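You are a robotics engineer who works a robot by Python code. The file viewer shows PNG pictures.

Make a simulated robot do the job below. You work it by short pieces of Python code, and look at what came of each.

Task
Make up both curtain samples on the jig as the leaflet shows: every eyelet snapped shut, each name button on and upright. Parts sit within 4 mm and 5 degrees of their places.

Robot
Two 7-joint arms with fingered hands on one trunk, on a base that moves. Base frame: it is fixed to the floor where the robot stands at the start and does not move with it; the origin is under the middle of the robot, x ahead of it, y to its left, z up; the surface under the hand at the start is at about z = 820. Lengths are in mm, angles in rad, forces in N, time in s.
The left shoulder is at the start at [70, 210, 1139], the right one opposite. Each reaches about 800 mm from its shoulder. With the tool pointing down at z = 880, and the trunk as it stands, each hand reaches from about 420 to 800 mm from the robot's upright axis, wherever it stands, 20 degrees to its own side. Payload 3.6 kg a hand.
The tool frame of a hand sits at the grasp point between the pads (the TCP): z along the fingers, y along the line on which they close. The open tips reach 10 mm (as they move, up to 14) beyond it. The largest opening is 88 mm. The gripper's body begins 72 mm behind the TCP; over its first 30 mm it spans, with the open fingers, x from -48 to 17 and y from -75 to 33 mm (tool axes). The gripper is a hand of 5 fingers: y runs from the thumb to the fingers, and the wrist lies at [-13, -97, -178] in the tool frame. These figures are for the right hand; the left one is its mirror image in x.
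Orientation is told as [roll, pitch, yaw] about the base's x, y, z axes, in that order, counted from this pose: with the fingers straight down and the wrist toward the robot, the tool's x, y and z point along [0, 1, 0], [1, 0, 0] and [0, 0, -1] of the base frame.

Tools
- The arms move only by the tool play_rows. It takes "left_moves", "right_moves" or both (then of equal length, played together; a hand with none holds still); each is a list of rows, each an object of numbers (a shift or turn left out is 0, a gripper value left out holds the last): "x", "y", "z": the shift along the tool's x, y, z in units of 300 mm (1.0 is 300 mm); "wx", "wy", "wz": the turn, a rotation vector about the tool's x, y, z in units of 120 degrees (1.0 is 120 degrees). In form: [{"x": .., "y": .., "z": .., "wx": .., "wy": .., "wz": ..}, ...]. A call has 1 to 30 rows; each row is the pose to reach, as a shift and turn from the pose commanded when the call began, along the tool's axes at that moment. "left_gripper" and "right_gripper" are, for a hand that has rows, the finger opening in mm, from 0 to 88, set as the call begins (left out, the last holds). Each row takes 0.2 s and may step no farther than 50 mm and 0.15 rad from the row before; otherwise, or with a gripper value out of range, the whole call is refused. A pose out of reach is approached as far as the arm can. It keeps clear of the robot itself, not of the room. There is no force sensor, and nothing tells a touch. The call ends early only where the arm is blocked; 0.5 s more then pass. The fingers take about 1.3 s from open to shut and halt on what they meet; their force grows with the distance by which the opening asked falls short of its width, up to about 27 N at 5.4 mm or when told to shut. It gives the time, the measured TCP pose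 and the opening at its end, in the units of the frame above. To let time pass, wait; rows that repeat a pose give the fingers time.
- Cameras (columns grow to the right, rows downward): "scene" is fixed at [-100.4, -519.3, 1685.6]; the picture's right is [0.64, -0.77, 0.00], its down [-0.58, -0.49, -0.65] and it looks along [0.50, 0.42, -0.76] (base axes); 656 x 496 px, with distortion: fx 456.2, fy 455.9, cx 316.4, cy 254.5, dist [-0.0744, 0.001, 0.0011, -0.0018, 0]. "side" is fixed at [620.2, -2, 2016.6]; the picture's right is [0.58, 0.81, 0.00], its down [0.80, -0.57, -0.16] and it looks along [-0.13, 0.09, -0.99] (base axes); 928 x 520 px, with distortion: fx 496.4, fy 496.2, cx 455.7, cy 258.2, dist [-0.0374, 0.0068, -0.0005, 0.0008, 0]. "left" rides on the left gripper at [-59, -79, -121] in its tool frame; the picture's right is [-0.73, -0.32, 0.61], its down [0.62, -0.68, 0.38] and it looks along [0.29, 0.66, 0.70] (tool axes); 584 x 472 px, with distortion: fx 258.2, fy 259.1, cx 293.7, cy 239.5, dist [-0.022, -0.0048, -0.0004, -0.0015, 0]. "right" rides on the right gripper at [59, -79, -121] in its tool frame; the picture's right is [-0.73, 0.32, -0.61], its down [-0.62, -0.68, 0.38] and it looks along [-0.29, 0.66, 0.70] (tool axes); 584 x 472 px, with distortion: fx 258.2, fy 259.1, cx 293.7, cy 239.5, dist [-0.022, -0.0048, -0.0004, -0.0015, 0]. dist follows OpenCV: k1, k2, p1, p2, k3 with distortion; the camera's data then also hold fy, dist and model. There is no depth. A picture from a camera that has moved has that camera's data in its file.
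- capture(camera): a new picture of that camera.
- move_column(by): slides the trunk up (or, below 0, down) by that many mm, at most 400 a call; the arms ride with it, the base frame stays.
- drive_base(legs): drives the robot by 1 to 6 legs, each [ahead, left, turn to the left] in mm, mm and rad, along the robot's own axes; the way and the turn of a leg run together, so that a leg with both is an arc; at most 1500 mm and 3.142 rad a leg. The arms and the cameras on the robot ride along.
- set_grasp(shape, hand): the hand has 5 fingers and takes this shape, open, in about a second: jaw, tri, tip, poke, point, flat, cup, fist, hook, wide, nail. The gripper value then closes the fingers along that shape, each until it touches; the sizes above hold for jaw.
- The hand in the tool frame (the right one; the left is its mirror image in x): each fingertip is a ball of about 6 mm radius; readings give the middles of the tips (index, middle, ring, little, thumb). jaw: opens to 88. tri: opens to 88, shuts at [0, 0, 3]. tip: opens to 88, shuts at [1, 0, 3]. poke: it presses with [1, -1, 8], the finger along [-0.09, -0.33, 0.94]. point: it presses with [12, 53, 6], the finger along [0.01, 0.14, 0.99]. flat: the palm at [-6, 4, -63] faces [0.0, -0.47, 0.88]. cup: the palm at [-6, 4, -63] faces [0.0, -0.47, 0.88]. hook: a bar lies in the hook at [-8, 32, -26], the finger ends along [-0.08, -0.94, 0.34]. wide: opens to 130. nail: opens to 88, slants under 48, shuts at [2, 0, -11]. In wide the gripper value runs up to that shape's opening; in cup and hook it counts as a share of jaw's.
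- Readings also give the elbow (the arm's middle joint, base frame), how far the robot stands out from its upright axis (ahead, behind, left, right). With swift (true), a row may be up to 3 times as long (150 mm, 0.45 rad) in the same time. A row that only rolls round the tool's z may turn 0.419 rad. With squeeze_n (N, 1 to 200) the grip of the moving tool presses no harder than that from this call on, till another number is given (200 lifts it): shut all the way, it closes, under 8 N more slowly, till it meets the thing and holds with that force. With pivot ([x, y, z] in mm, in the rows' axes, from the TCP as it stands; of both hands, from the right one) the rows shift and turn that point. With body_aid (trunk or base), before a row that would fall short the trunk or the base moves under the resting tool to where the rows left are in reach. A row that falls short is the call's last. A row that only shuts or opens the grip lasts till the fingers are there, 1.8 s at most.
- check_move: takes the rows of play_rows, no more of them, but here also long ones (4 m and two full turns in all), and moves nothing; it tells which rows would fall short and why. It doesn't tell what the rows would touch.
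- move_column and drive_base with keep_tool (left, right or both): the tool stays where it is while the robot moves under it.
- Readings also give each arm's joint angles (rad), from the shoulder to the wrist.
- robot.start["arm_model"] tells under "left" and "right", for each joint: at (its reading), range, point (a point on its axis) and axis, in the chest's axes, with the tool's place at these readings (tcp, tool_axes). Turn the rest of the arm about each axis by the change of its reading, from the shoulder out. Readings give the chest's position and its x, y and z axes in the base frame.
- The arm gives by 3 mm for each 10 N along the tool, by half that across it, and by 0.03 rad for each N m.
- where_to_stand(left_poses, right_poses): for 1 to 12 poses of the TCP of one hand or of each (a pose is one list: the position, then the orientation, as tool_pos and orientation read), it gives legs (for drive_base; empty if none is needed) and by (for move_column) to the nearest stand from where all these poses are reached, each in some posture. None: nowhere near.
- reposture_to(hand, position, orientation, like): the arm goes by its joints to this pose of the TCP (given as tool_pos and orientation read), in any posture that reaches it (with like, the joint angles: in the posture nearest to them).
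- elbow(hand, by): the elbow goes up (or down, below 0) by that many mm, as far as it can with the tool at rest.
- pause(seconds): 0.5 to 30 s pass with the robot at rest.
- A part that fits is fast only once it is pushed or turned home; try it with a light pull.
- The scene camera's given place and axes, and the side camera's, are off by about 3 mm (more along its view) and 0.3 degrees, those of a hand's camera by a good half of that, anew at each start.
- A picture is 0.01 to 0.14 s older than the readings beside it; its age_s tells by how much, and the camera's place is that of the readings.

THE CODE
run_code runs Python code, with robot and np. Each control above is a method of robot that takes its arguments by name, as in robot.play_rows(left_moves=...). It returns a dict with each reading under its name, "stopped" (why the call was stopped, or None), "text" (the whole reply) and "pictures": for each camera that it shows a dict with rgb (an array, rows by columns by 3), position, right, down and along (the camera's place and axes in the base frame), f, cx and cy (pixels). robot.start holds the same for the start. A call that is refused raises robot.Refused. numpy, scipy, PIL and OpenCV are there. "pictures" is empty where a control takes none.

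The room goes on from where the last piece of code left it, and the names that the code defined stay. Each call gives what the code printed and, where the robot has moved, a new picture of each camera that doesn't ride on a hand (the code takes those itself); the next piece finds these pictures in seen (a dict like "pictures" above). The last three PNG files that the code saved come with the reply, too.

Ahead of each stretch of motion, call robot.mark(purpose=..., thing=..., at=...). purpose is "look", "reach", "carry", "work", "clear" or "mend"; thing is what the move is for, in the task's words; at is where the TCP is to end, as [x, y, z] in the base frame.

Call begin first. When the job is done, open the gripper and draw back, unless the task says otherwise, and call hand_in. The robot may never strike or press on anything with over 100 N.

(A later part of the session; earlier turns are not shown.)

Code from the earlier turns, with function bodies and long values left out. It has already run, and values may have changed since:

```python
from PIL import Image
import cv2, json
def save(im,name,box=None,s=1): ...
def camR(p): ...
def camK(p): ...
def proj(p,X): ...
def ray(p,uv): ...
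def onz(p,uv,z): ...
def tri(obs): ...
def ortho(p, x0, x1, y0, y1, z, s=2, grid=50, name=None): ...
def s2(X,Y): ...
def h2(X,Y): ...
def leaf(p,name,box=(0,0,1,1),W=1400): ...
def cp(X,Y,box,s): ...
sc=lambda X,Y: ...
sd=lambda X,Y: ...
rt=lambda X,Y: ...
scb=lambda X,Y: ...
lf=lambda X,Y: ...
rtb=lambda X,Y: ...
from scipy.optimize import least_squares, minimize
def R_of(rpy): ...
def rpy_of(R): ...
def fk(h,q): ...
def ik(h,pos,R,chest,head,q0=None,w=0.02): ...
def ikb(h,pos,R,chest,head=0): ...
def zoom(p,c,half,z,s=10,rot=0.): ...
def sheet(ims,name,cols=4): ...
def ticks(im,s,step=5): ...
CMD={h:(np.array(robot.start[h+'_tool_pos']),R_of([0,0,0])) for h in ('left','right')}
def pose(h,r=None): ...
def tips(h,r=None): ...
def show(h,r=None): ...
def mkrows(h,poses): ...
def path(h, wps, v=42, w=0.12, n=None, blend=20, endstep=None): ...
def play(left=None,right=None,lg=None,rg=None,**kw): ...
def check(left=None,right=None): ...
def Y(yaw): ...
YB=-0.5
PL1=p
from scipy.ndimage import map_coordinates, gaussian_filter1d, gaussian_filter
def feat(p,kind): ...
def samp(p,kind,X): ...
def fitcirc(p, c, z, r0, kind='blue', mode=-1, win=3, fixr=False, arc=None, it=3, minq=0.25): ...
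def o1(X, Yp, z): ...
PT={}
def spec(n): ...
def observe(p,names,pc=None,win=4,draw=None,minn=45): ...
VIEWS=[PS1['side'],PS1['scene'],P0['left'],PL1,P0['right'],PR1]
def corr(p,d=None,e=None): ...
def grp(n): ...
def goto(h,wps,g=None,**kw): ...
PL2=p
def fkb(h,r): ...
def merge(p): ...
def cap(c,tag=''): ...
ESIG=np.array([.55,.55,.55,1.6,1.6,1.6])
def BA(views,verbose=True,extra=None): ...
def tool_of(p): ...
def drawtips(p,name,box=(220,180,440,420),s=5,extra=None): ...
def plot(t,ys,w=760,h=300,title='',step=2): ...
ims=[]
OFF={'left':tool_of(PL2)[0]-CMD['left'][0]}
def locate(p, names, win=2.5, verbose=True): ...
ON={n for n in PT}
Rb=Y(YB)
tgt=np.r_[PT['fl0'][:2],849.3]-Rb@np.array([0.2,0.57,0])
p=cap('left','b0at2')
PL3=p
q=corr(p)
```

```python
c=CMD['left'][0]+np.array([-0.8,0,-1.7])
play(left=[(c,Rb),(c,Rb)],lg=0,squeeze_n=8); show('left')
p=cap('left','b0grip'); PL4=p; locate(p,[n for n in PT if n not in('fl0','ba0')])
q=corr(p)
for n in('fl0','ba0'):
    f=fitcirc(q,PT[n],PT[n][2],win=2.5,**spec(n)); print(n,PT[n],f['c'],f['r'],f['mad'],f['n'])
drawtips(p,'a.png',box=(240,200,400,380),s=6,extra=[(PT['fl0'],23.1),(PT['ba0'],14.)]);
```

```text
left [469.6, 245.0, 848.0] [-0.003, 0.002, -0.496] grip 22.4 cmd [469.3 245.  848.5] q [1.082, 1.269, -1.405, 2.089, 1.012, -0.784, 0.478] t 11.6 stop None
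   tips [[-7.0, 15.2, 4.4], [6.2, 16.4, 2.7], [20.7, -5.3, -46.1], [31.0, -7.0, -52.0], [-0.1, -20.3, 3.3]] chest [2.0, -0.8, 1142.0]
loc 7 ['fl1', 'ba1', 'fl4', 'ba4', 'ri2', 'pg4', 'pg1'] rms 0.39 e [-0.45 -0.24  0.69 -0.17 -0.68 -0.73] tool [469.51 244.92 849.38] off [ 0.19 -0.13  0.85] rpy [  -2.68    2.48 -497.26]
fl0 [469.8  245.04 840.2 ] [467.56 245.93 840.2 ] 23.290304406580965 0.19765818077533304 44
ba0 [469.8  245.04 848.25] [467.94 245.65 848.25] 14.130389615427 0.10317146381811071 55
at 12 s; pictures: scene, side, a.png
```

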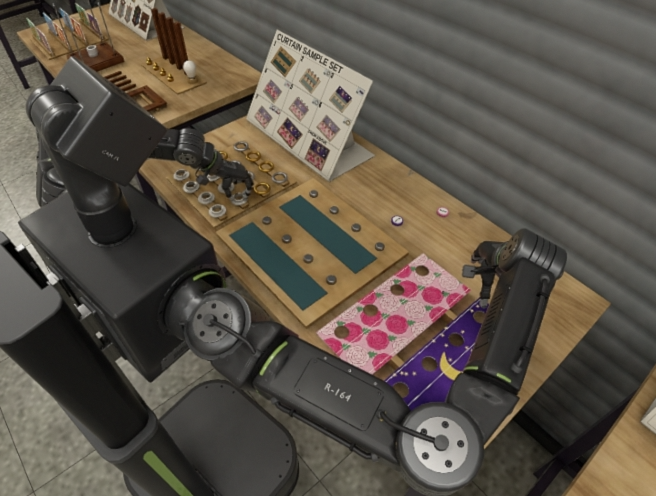

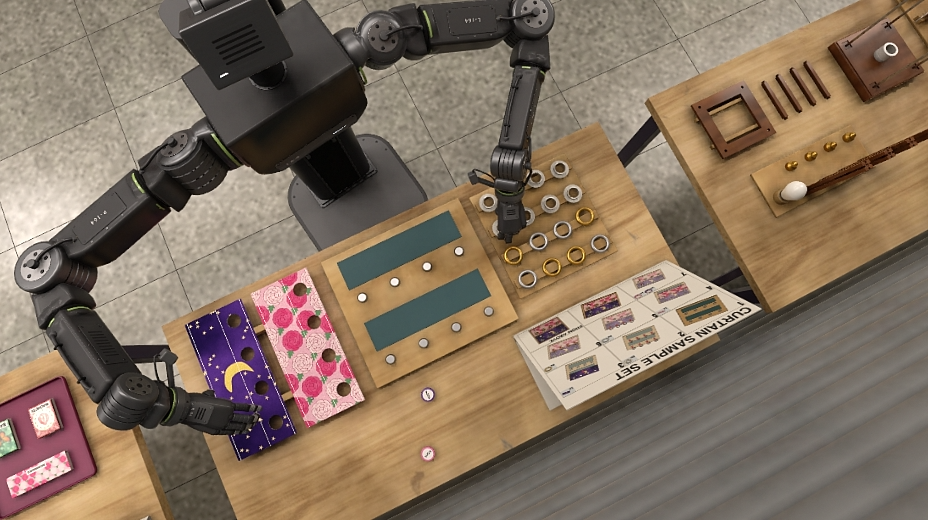

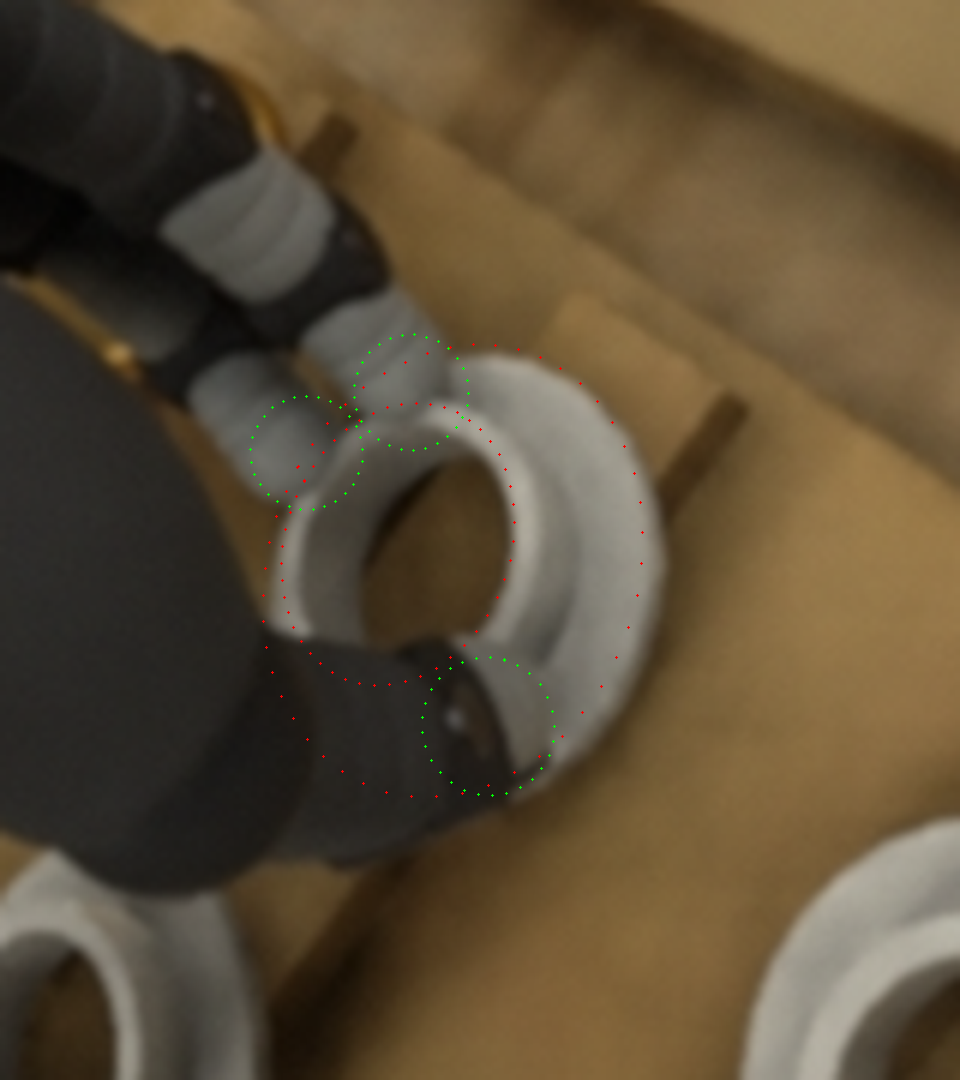

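```python
def inhand(p,g0,verbose=True):
    # g0: flange centre in tool frame (guess); returns measured flange and barrel centres (world) and in tool frame
    q=corr(p); t,R=tool_of(p); c=t+R@g0
    f=fitcirc(q,c,c[2],23.3,'blue',-1,win=2.5,fixr=True); b=fitcirc(q,c,c[2]+8.05,14.15,'lum',2,win=2.2,fixr=True)
    gf=R.T@(f['c']-t); gb=R.T@(b['c']-t)
    if verbose: print('inhand fl',gf,round(f['mad'],2),f['n'],'ba',gb,round(b['mad'],2),b['n'],'world',f['c'])
    return f['c'],gf,gb
_,G,_=inhand(PL4,np.array([0,-2,9.2]))
for n in('fl0','ba0'): ON.discard(n)
OFF['left']=np.array([0.1,0,0.5])
pg=PT['pg4']; hv=np.r_[pg[:2],862.]-Rb@np.r_[G[:2],0]
robot.mark(purpose='carry',thing='eyelet back onto a peg of the jig',at=[float(hv[0]),float(hv[1]),846.])
c=CMD['left'][0]
goto('left',[(c+[0,0,28],Rb),(hv+[0,0,14]-OFF['left'],Rb),(hv-OFF['left'],Rb)],blend=14,v=36); show('left')
p=cap('left','p4hover'); PL5=p; locate(p,[n for n in ON if n!='pg4'])
w,G2,_=inhand(p,G); print('err',w[:2]-pg[:2])
save(p['rgb'],'b.png',s=2)
drawtips(p,'a.png',box=(240,200,400,380),s=6,extra=[(w,23.1),(pg,10.),(pg-[0,0,10],12)]);
```

```text
inhand fl [ 0.03 -2.18  9.2 ] 0.2 44 ba [-0.1  -1.73  1.15] 0.08 55 world [467.58 245.97 840.19]
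left [457.2, 124.4, 861.0] [-0.003, 0.002, -0.496] grip 0.0 cmd [457.7 125.2 861.5] q [1.121, 0.963, -1.415, 2.197, 0.771, -1.075, 0.848] t 13.8 stop None
   tips [[-6.6, 2.0, 3.6], [7.8, 1.6, 3.6], [20.8, -5.8, -51.5], [30.4, -6.9, -55.6], [0.5, -1.7, 1.7]] chest [2.6, -1.0, 1138.5]
loc 5 ['br', 'pg5', 'bm', 'pg6', 'ri1'] rms 0.22 e [-0.3   0.33 -0.98  0.07 -0.77  0.65] tool [456.79 124.55 860.53] off [-0.88 -0.63 -0.97] rpy [  -2.45    1.88 -496.26]
inhand fl [ 2.25 -4.25  9.2 ] 0.48 26 ba [-0.12 -2.38  1.15] 0.55 28 world [454.1  128.53 851.34]
err [-1.78  2.29]
at 14 s; pictures: scene, side, b.png, a.png
```

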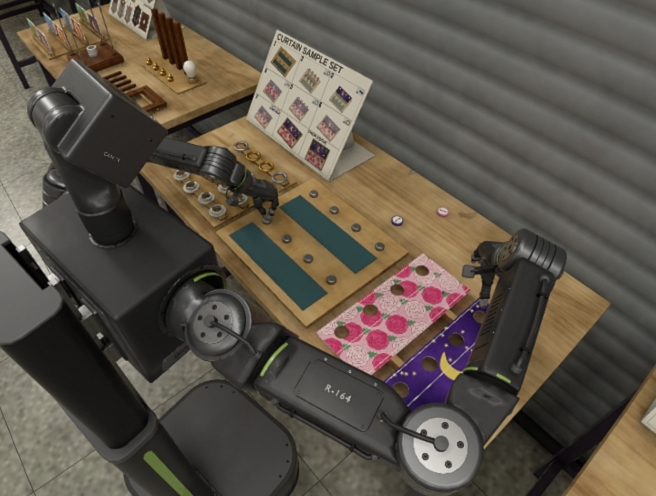

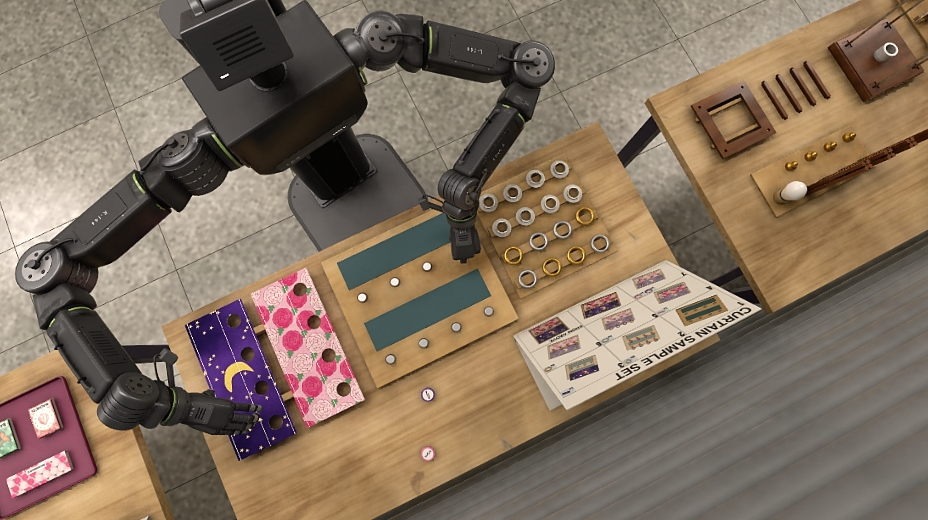

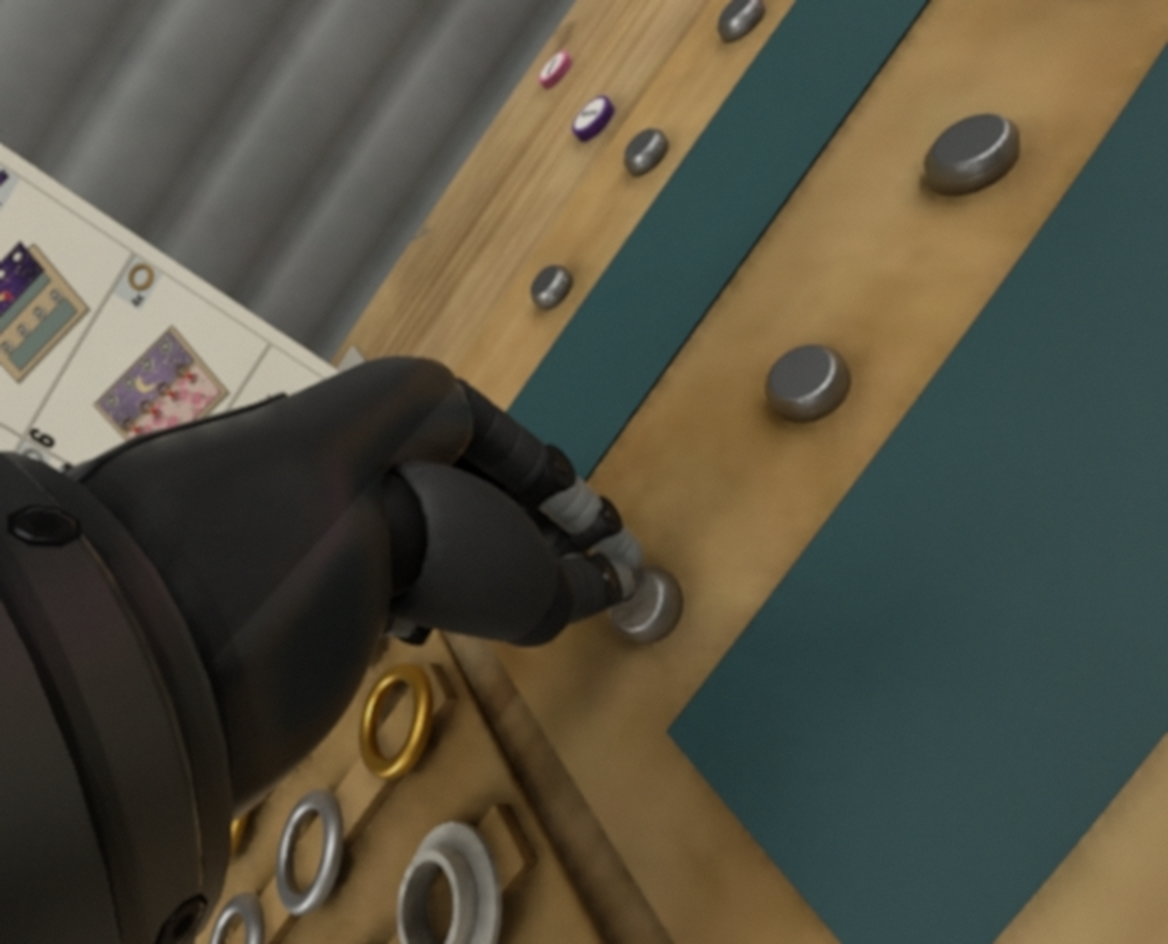

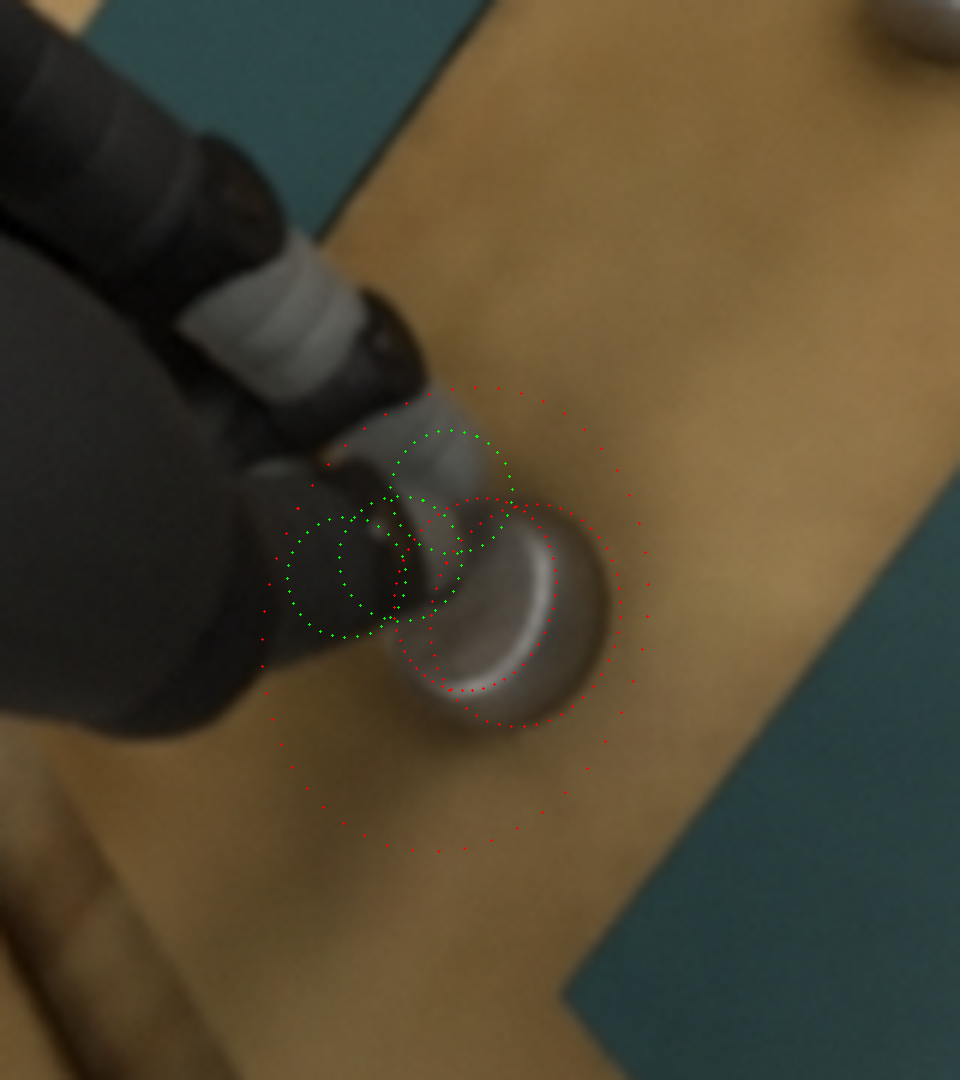

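```python
VIEWS.append(PL5)
robot.mark(purpose='mend',thing='first eyelet back, which slipped out of the pinch',at=[468,246,842])
b=np.array([467.8,245.8]); c=CMD['left'][0]
goto('left',[((c[0],c[1]+25,872),Rb),((b[0],b[1]-25,872),Rb),((b[0],b[1],864),Rb)],g=55,blend=20,v=36); show('left')
p=cap('left','b0again'); locate(p,[n for n in ON]); PL6=p
q=corr(p)
for n in('fl0','ba0'):
    f=fitcirc(q,b,PT[n][2],win=4,**spec(n)); print(n,PT[n],f['c'],f['r'],f['mad'],f['n'])
save(p['rgb'],'a.png',s=2)
```

```text
left [469.6, 247.4, 863.5] [0.001, 0.001, -0.499] grip 55.4 cmd [467.8 245.8 864. ] q [1.103, 1.288, -1.379, 2.112, 1.052, -0.815, 0.457] t 15.6 stop None
   tips [[-7.1, 33.8, 3.3], [6.8, 33.8, 3.8], [21.1, -5.5, -47.6], [31.3, -6.9, -52.0], [0.9, -34.1, 2.8]] chest [2.4, -0.5, 1138.5]
loc 7 ['fl4', 'pg1', 'ba4', 'pg5', 'ba2', 'ba1', 'pg4'] rms 0.17 e [ 0.01 -0.8   0.65  1.28  0.57 -0.34] tool [469.25 246.83 863.52] off [ 1.45  1.03 -0.48] rpy [   2.19    1.44 -499.23]
fl0 [469.8  245.04 840.2 ] [467.98 246.02 840.2 ] 23.081589322726284 0.1001242143897354 64
ba0 [469.8  245.04 848.25] [468.15 245.84 848.25] 14.312771934634391 0.09118765598730061 72
at 16 s; pictures: scene, side, a.png
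```

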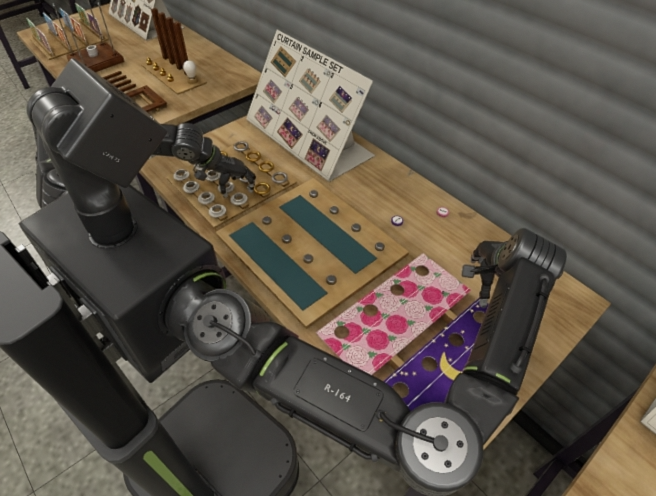

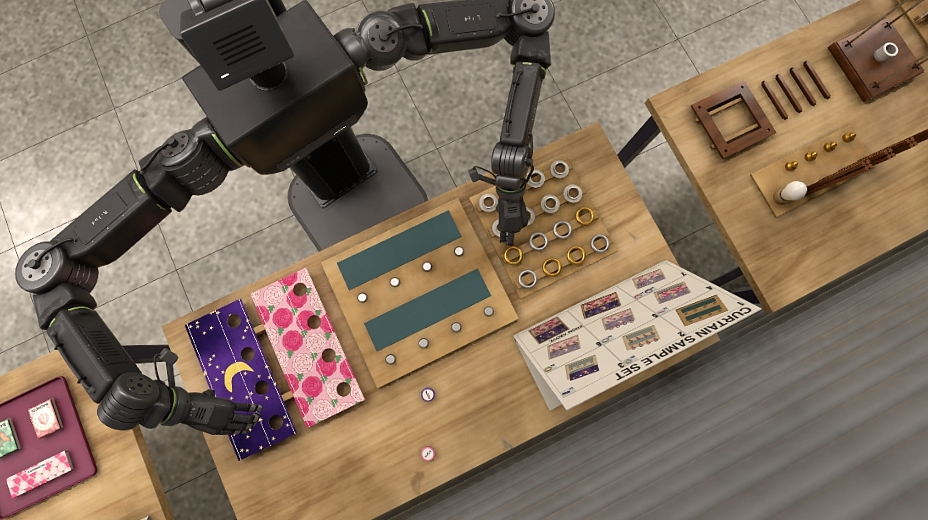

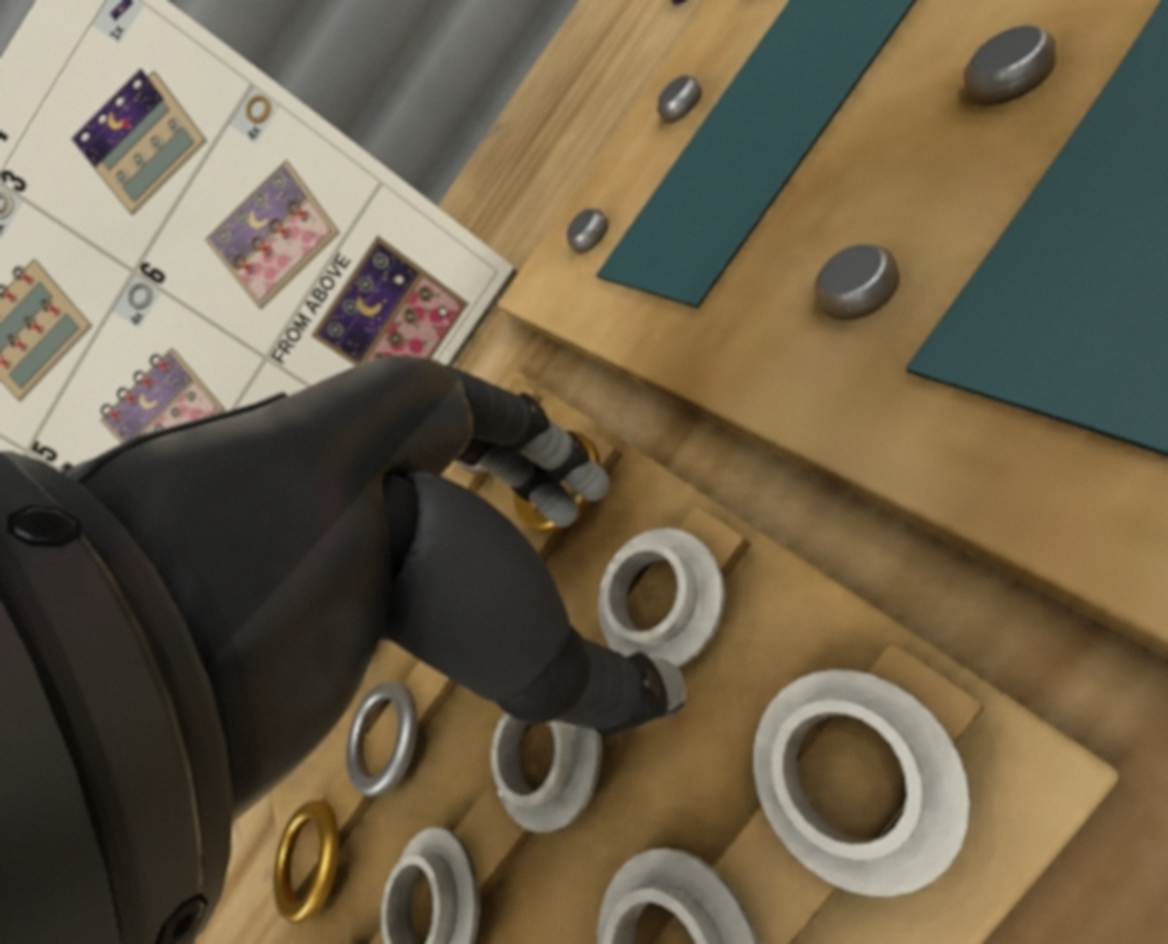

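```python
b=np.array([468.05,245.95])
off=tool_of(PL6)[0]-CMD['left'][0]
tgt=np.r_[b,840.3]-Rb@np.array([0,-0.7,0])
goto('left',[(tgt-off*[0.8,0.8,0]-[0,0,0.4],Rb)],v=12); show('left')
play(left=[CMD['left']],lg=0,squeeze_n=8); show('left')
p=cap('left','b0grip2'); PL7=p; locate(p,list(ON))
t,R=tool_of(p); w,G,gb=inhand(p,R.T@(np.r_[b,840.2]-t))
drawtips(p,'a.png',box=(240,200,400,380),s=6,extra=[(np.r_[b,840.2],23.1),(np.r_[b,848.25],14.)]);
```

```text
left [467.4, 244.6, 840.4] [0.001, 0.001, -0.499] grip 55.4 cmd [467.5 244.8 839.9] q [1.054, 1.269, -1.398, 2.089, 0.983, -0.77, 0.487] t 16.7 stop None
   tips [[-7.1, 33.8, 3.3], [6.8, 33.8, 3.8], [21.1, -5.5, -47.6], [31.3, -6.9, -52.0], [0.9, -34.1, 2.8]] chest [2.4, -0.6, 1138.5]
left [467.0, 245.8, 841.7] [0.001, 0.001, -0.499] grip 39.1 cmd [467.5 244.8 839.9] q [1.054, 1.269, -1.396, 2.089, 0.983, -0.771, 0.485] t 17.9 stop None
   tips [[-7.1, 23.8, 3.2], [7.0, 24.9, 2.5], [21.2, -5.6, -48.4], [30.8, -7.5, -54.2], [-0.4, -27.4, 1.5]] chest [2.2, -0.6, 1138.5]
loc 4 ['fl4', 'ba4', 'ba1', 'pg4'] rms 0.47 e [ 1.34  0.11 -0.43  1.16  0.02 -0.07] tool [467.45 245.54 840.72] off [-0.05  0.75  0.82] rpy [   1.8     1.24 -498.48]
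inhand fl [ 1.24 -0.7   0.52] 0.26 42 ba [ 0.82 -0.81 -7.53] 0.22 59 world [467.42 246.97 840.2 ]
at 18 s; pictures: scene, side, a.png
```

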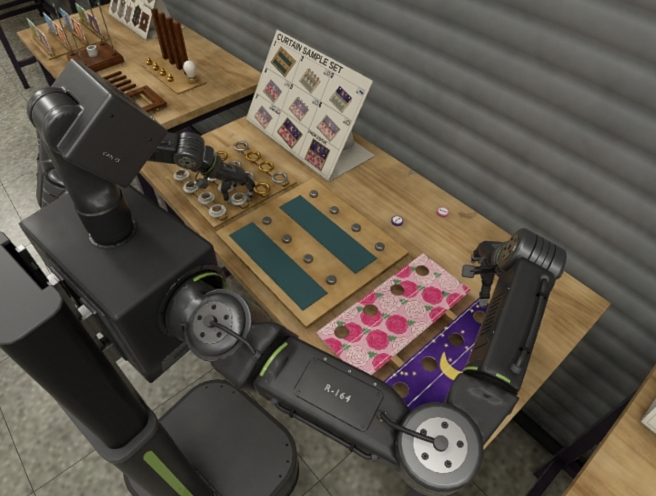

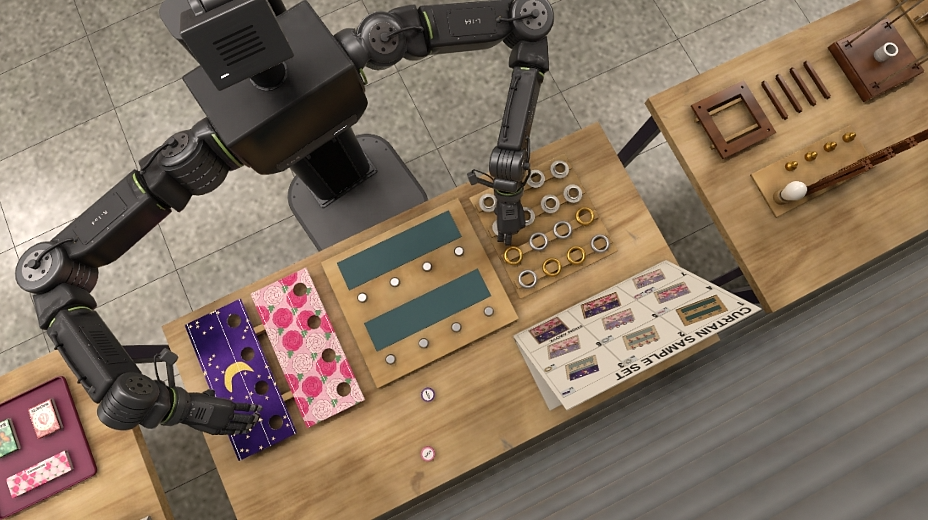

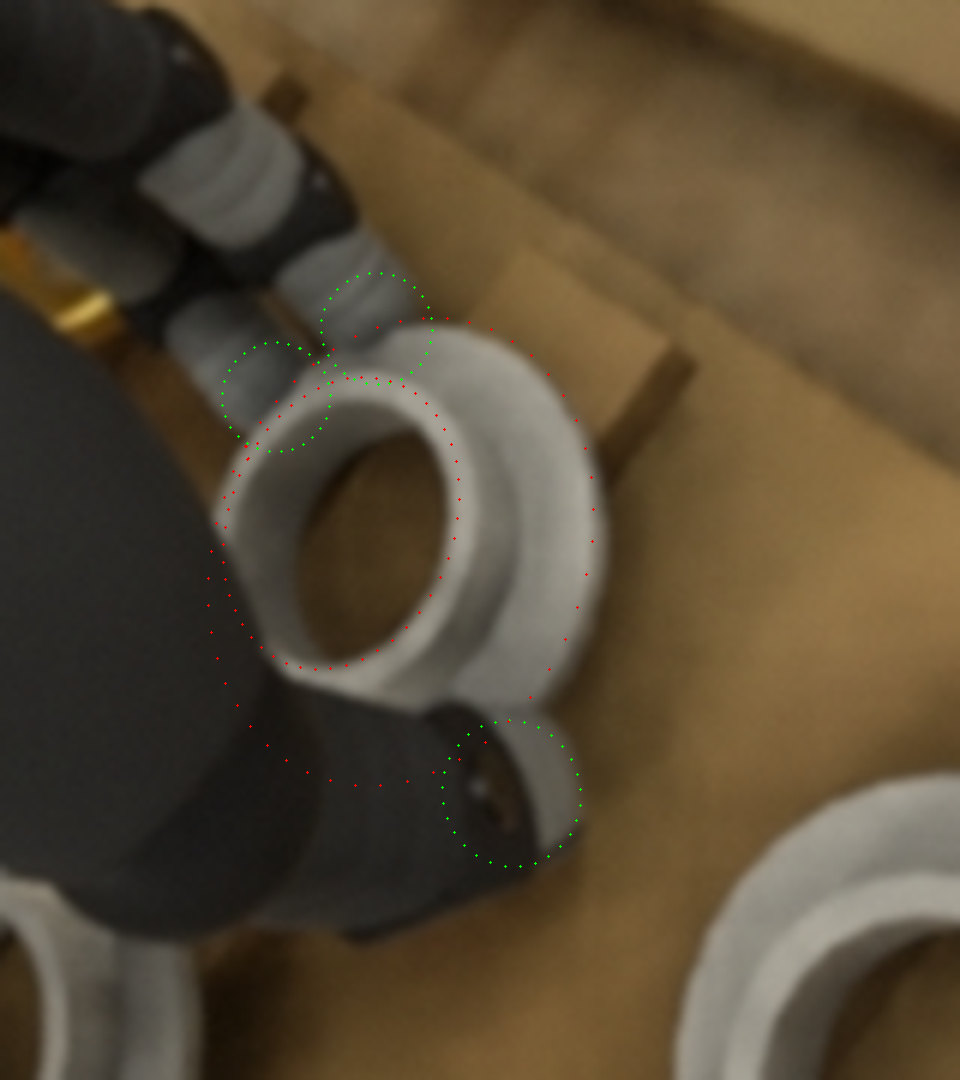

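```python
robot.mark(purpose='carry',thing='eyelet back onto a peg of the jig',at=[456.,126.,843.])
c=CMD['left'][0]
goto('left',[(c+[0,0,24],Rb)],v=10); show('left')
p=cap('left','b0lift'); PL8=p; locate(p,list(ON))
w,G2,gb=inhand(p,G)
drawtips(p,'a.png',box=(240,200,400,380),s=6,extra=[(w,23.1),(w+[0,0,8.05],14.)]);
```

```text
left [466.0, 245.1, 864.0] [0.001, 0.001, -0.499] grip 33.8 cmd [467.5 244.8 863.9] q [1.178, 1.295, -1.454, 2.126, 1.052, -0.808, 0.48] t 19.3 stop None
   tips [[-6.7, 20.4, 3.0], [8.7, 22.5, 3.1], [20.9, -5.2, -53.6], [31.1, -5.3, -58.9], [-0.2, -24.6, 2.4]] chest [2.3, -0.3, 1136.3]
loc 8 ['fl4', 'ba4', 'pg5', 'ba2', 'fl1', 'ba1', 'pg4', 'ri2'] rms 0.35 e [ 0.77  1.   -0.44  1.88 -0.09 -0.76] tool [467.17 245.58 863.74] off [-0.33  0.79 -0.16] rpy [   3.18    1.18 -498.81]
inhand fl [ 1.95 -2.89  0.53] 0.2 24 ba [ 0.78 -3.92 -7.53] 0.34 24 world [465.56 248.68 863.22]
at 19 s; pictures: scene, side, a.png
```

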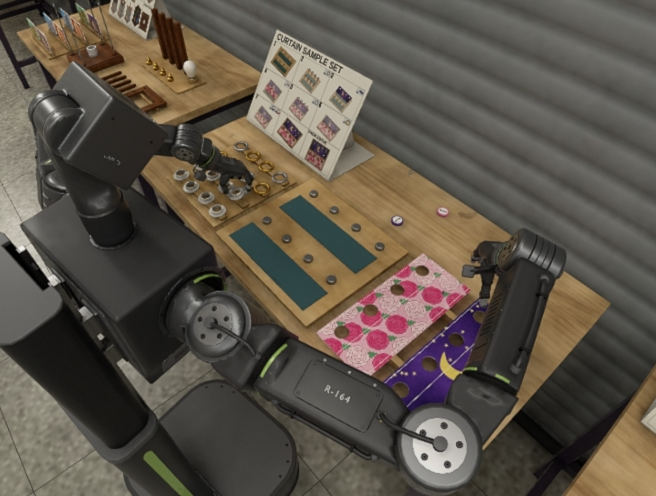

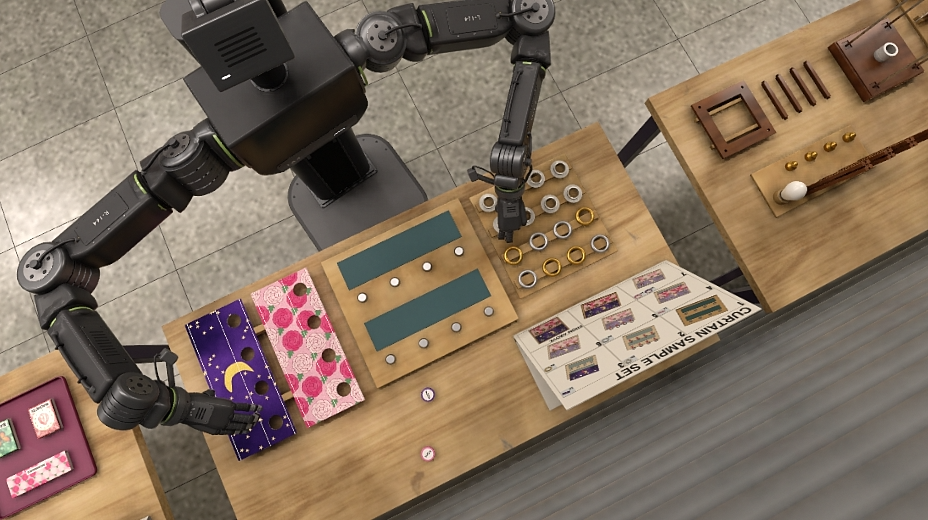

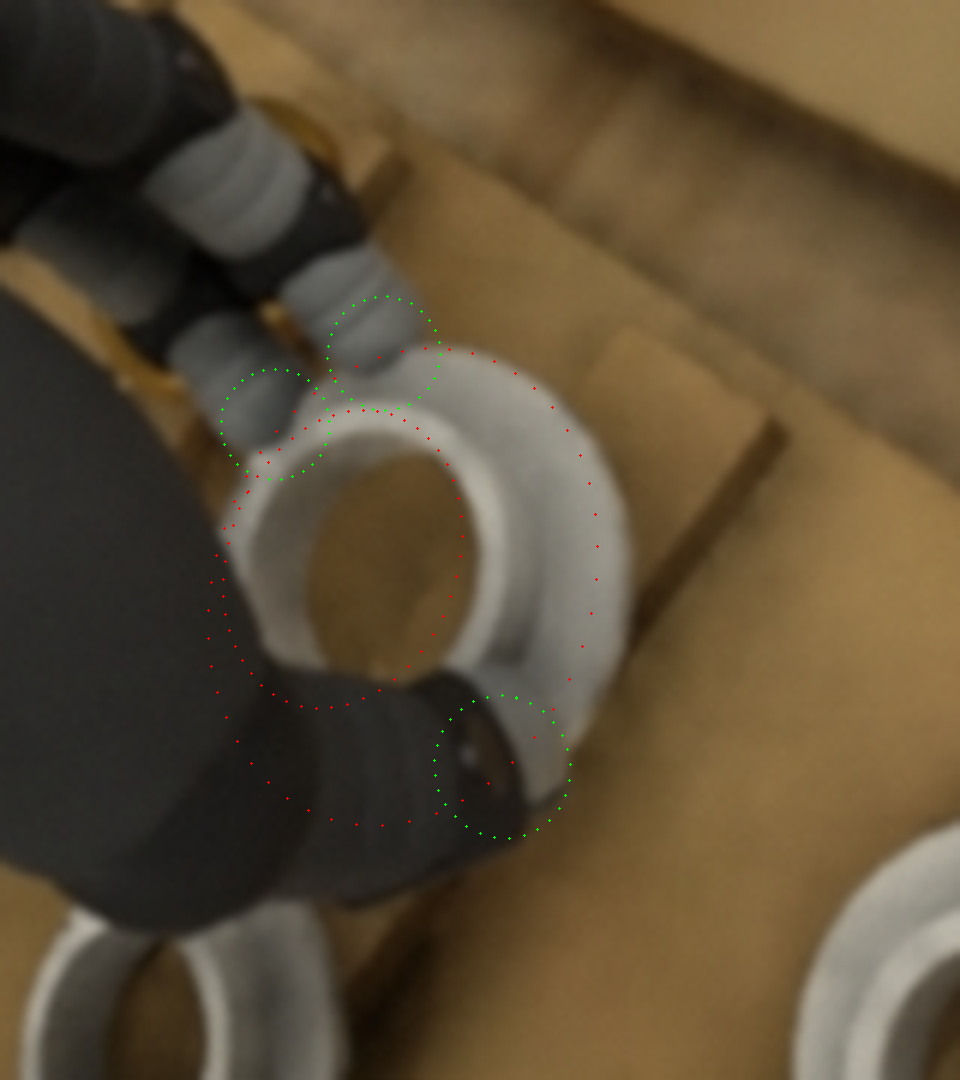

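```python
def fitback(p,c0,n0=(0,0,1),its=4,tilt=True,zs=None,show_=None,win=3.5):
    # 3D pose of a back: c = middle of flange top plane; edges: flange outline, barrel rim ridge, bore edge
    q=corr(p); x=np.r_[c0,0,0]; x[3:]=np.array(n0[:2])
    th=np.linspace(0,2*np.pi,90,endpoint=False); lum=feat(p,'blue')
    def frame(x):
        n=np.array([x[3],x[4],1]);n/=np.linalg.norm(n);a=np.cross([0,1,0],n);a/=np.linalg.norm(a);return a,np.cross(n,a),n
    def ring(x,r,h,th):
        a,b,n=frame(x); r=np.asarray(r)[...,None]
        return x[:3]+n*h+r*(np.cos(th)[...,None]*a+np.sin(th)[...,None]*b)
    model=[(23.15,0,-1,'blue'),(14.15,8.05,2,'lum')]
    for it in range(its):
        w=win if it==0 else max(win*0.6**it,1.2); E=[]
        for r,h,mode,kind in model:
            rr=r+np.arange(-w-1,w+1.01,0.1); T,RR=np.meshgrid(th,rr,indexing='ij')
            v,ok=samp(q,kind,ring(x,RR,h,T)); vb,_=samp(q,'red',ring(x,RR,h,T))
            g=gaussian_filter1d(v,3,axis=1,mode='nearest') if mode==2 else -gaussian_filter1d(v,3,axis=1,order=1,mode='nearest')
            gi=g[:,10:-10];i=gi.argmax(1);s=gi.max(1);ok=ok.all(1)&(i>0)&(i<gi.shape[1]-1)
            ok&=s>(0.4 if mode==-1 else 0.75)*np.percentile(s[ok],80)
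            k=np.arange(len(th))
            if mode==-1: ok&=(vb[k,np.minimum(i+20,len(rr)-1)]>1.25*v[k,np.minimum(i+20,len(rr)-1)])
            uv=proj(q,ring(x,rr[10:-10][i],h,th))[ok]; E.append((r,h,ray(q,uv),uv))
        def f(y):
            a,b,n=frame(y); out=[]
            for r,h,d,uv in E:
                c=y[:3]+n*h; t=((c-q['position'])@n)/(d@n); X=q['position']+d*t[:,None]
                out.append(np.linalg.norm(X-c,axis=1)-r)
            return np.r_[np.concatenate(out),y[3:]*(1 if tilt else 1e3),0 if zs is None else (y[2]-zs)*30]
        so=least_squares(f,x,loss='cauchy',f_scale=0.25); x=so.x
    if show_: 
        im=cv2.resize(p['rgb'][200:380,240:400],None,fx=6,fy=6,interpolation=cv2.INTER_CUBIC)
        for e in E:
            for u in e[3]: cv2.circle(im,(int((u[0]-239.5)*6),int((u[1]-199.5)*6)),2,(0,255,0),-1)
        for r,h,_,_ in model:
            for u in proj(q,ring(x,np.full(90,r),h,th)): cv2.circle(im,(int((u[0]-239.5)*6),int((u[1]-199.5)*6)),1,(255,0,0),-1)
        Image.fromarray(im).save(show_)
    return x,np.median(np.abs(so.fun)),[len(e[3]) for e in E]
for p,c0,nm in ((PL6,[468,246,840.2],None),(PL7,[467.5,246.5,840.2],'b.png'),(PL8,[466.5,246,859],'a.png')):
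    x,m,n=fitback(p,np.array(c0),show_=nm); t,R=tool_of(p); print(x,m,n,'in tool',R.T@(x[:3]-t),'normal',R.T@np.array([x[3],x[4],1]))
```

```text
[468.01 245.98 840.25  -0.    -0.01] 0.10826701121611304 [74, 89] in tool [-1.4  -0.65 23.27] normal [-0.01 -0.   -1.  ]
[467.77 246.76 839.97  -0.04  -0.  ] 0.0953476198198242 [41, 71] in tool [ 1.22 -0.3   0.75] normal [-0.02 -0.03 -1.  ]
[462.56 248.36 864.42  -0.11   0.01] 0.10734367413651662 [42, 50] in tool [ 0.24 -5.37 -0.67] normal [-0.04 -0.1  -1.  ]
at 19 s; pictures: b.png, a.png
```

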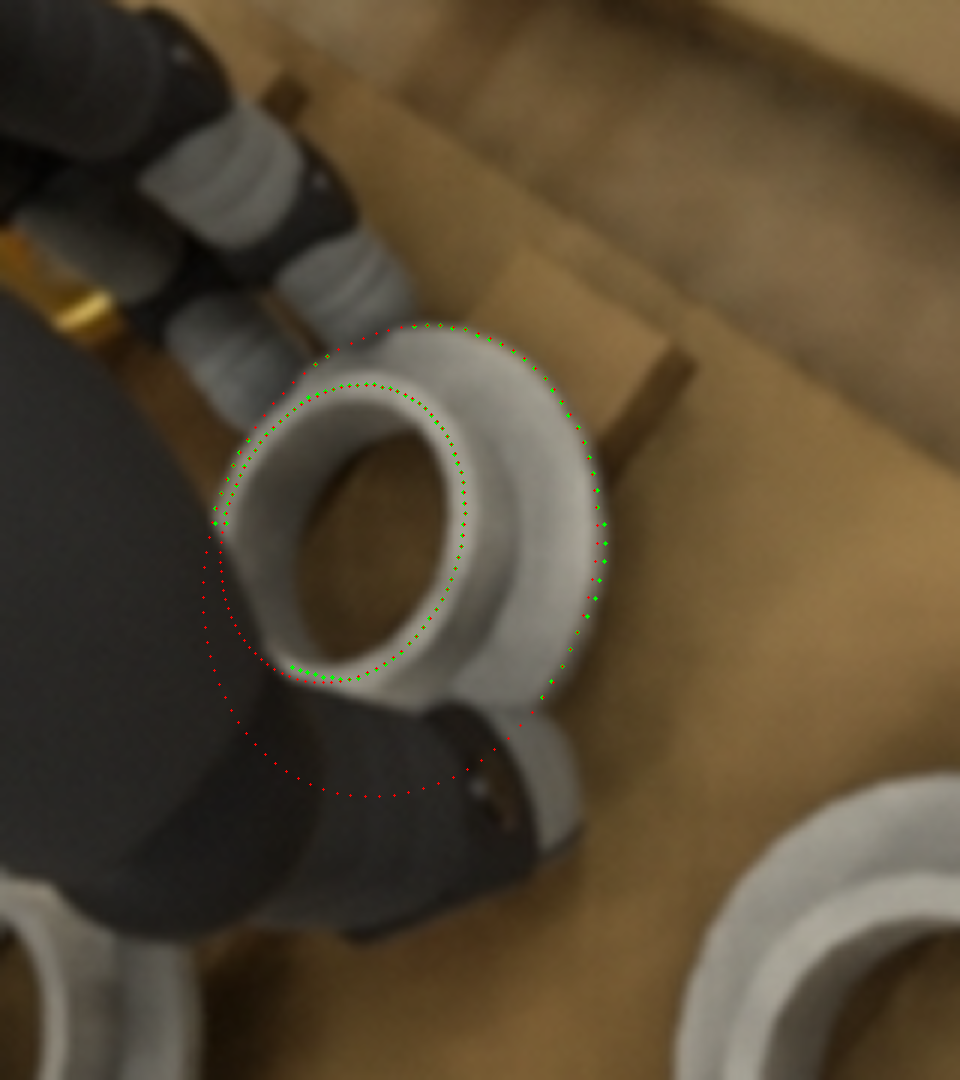

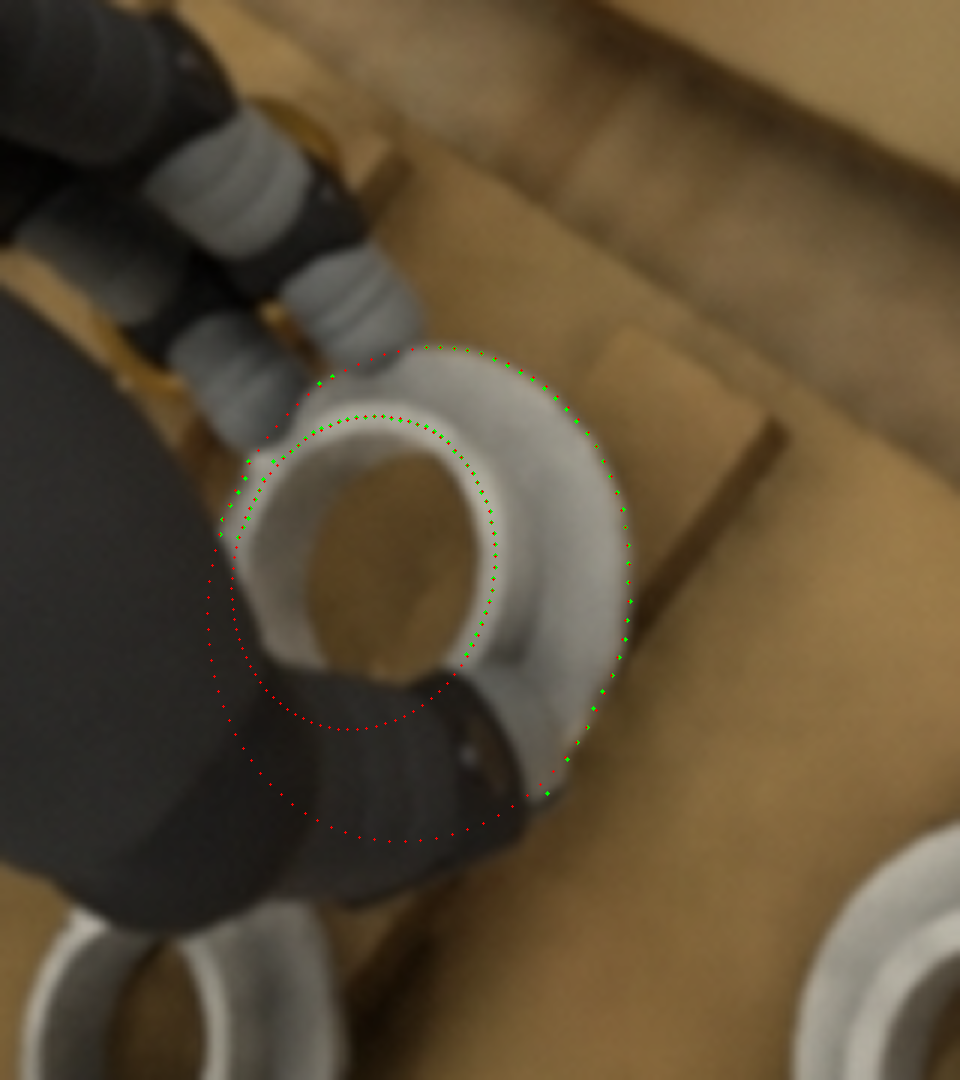

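```python
robot.mark(purpose='mend',thing='first eyelet back, grip it lower',at=[469,245,837])
c=CMD['left'][0]
goto('left',[(np.array([470.0,243.5,842.3]),Rb)],v=10); show('left')
play(left=[CMD['left']],lg=55); show('left')
p=cap('left','b0put'); PL9=p; locate(p,list(ON))
x,m,n=fitback(p,np.array([467.,246,840.2]),show_='a.png'); t,R=tool_of(p); print(x,m,n,'in tool',R.T@(x[:3]-t))
```

```text
left [468.7, 243.3, 843.4] [0.001, 0.001, -0.499] grip 33.7 cmd [470.  243.5 842.3] q [1.136, 1.267, -1.468, 2.091, 0.998, -0.77, 0.499] t 20.4 stop None
   tips [[-6.7, 20.4, 3.0], [8.7, 22.5, 3.1], [20.7, -4.6, -55.0], [31.1, -5.3, -58.9], [-0.2, -24.6, 2.4]] chest [2.4, -0.3, 1136.3]
left [468.8, 242.9, 844.1] [0.001, 0.001, -0.499] grip 53.2 cmd [470.  243.5 842.3] q [1.134, 1.267, -1.468, 2.089, 0.998, -0.77, 0.499] t 22.1 stop None
   tips [[-7.2, 32.9, 2.7], [7.7, 33.1, 2.3], [21.4, -5.7, -46.8], [31.3, -6.8, -53.5], [-0.1, -33.9, 2.2]] chest [2.3, -0.3, 1136.3]
loc 4 ['fl4', 'ba4', 'ba1', 'pg4'] rms 0.45 e [ 0.63  0.53 -0.78  1.09  0.05 -0.32] tool [470.37 243.73 842.89] off [0.37 0.23 0.59] rpy [   2.73    0.16 -498.9 ]
[468.69 246.22 839.3   -0.01  -0.  ] 0.0957815869618841 [57, 77] in tool [ 1.37 -2.67  3.6 ]
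at 22 s; pictures: scene, side, a.png
```

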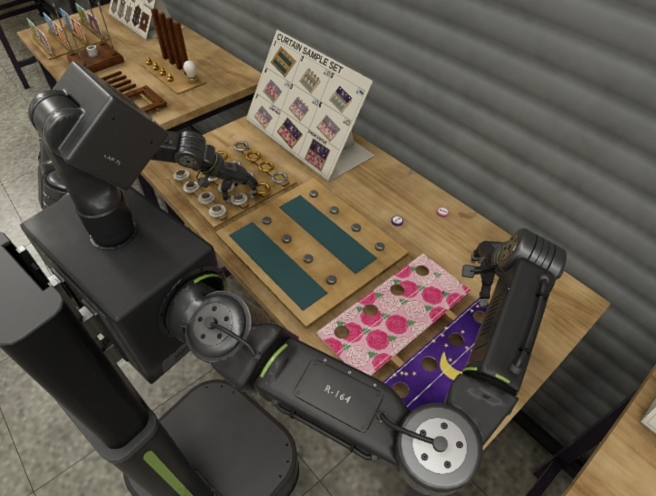

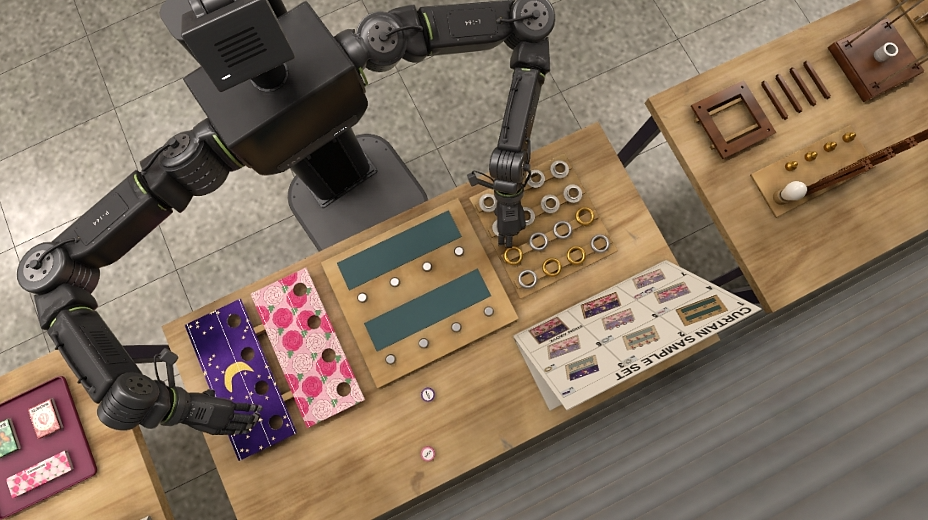

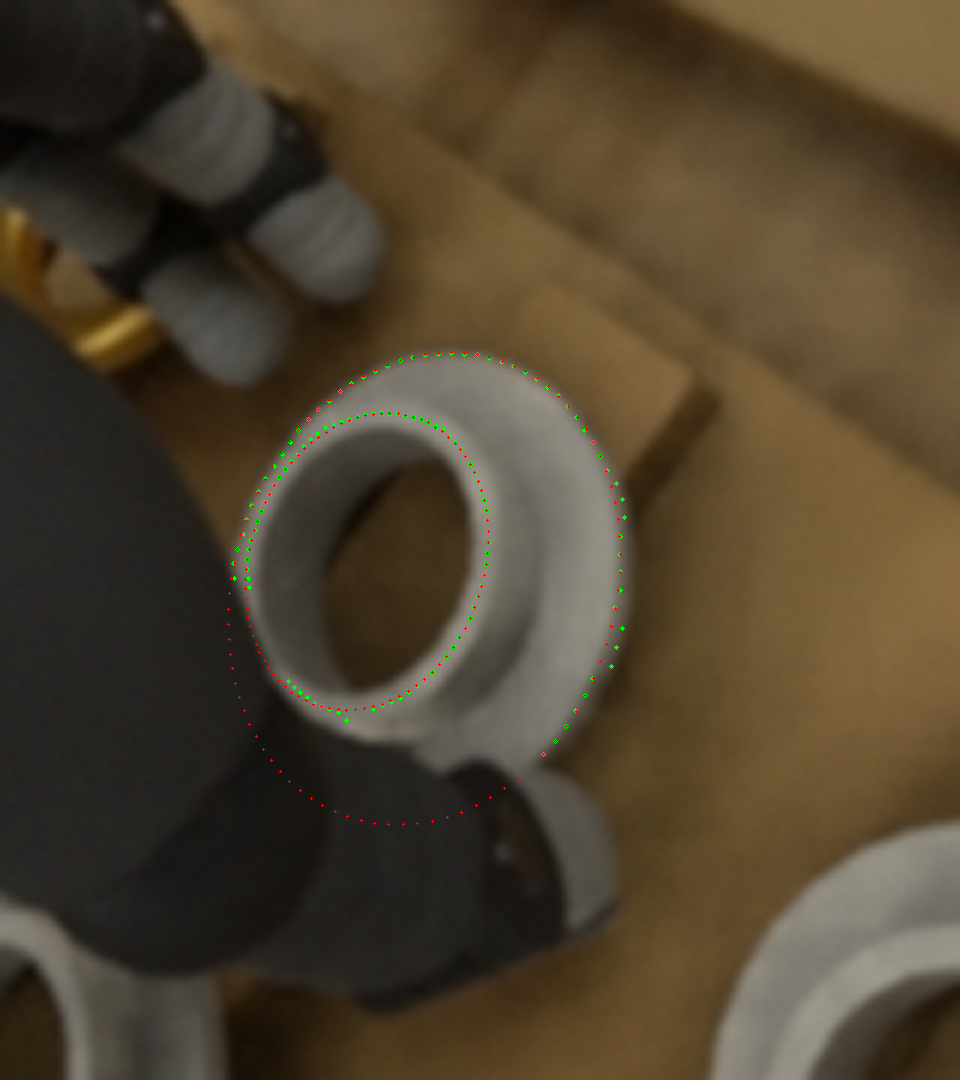

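```python
b=np.array([468.2,246.2]); off=tool_of(PL9)[0]-CMD['left'][0]
tgt=np.r_[b,836.5]-Rb@np.array([0.7,-0.7,0])
goto('left',[(tgt-off,Rb)],v=8)
play(left=[CMD['left']],lg=0,squeeze_n=5); show('left')
p=cap('left','b0grip3'); PL10=p; locate(p,list(ON))
x,m,n=fitback(p,np.array([468.,246,840.2]),show_='a.png'); t,R=tool_of(p); print(x,m,n,'in tool',R.T@(x[:3]-t))
def circ3(T):
    a,b,c=[np.array(T[k][:2]) for k in (0,1,4)]
    ce=np.linalg.solve(2*np.array([b-a,c-a]),[b@b-a@a,c@c-a@a]); return ce,np.linalg.norm(a-ce)
print(circ3(p['tips']))
```

```text
left [468.9, 244.0, 836.1] [0.001, 0.001, -0.499] grip 35.3 cmd [468.1 245.  835.9] q [1.121, 1.269, -1.473, 2.087, 0.981, -0.754, 0.503] t 24.0 stop None
   tips [[-7.4, 22.0, 3.0], [6.4, 21.9, 2.6], [20.7, -5.8, -48.9], [30.0, -7.2, -54.5], [-0.7, -20.5, 2.4]] chest [2.3, -0.3, 1136.3]
loc 5 ['fl4', 'pg1', 'ba4', 'ba1', 'pg4'] rms 0.27 e [-0.09  0.49 -0.2   2.37  0.63 -0.88] tool [468.5  245.11 836.28] off [0.4  0.09 0.38] rpy [   4.04    2.56 -499.23]
[467.61 242.56 836.69   0.03   0.07] 0.23353435290063373 [17, 31] in tool [-2.66  0.44 -0.41]
(array([-0.65,  1.29]), np.float64(21.786099149423084))
at 24 s; pictures: scene, side, a.png
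```

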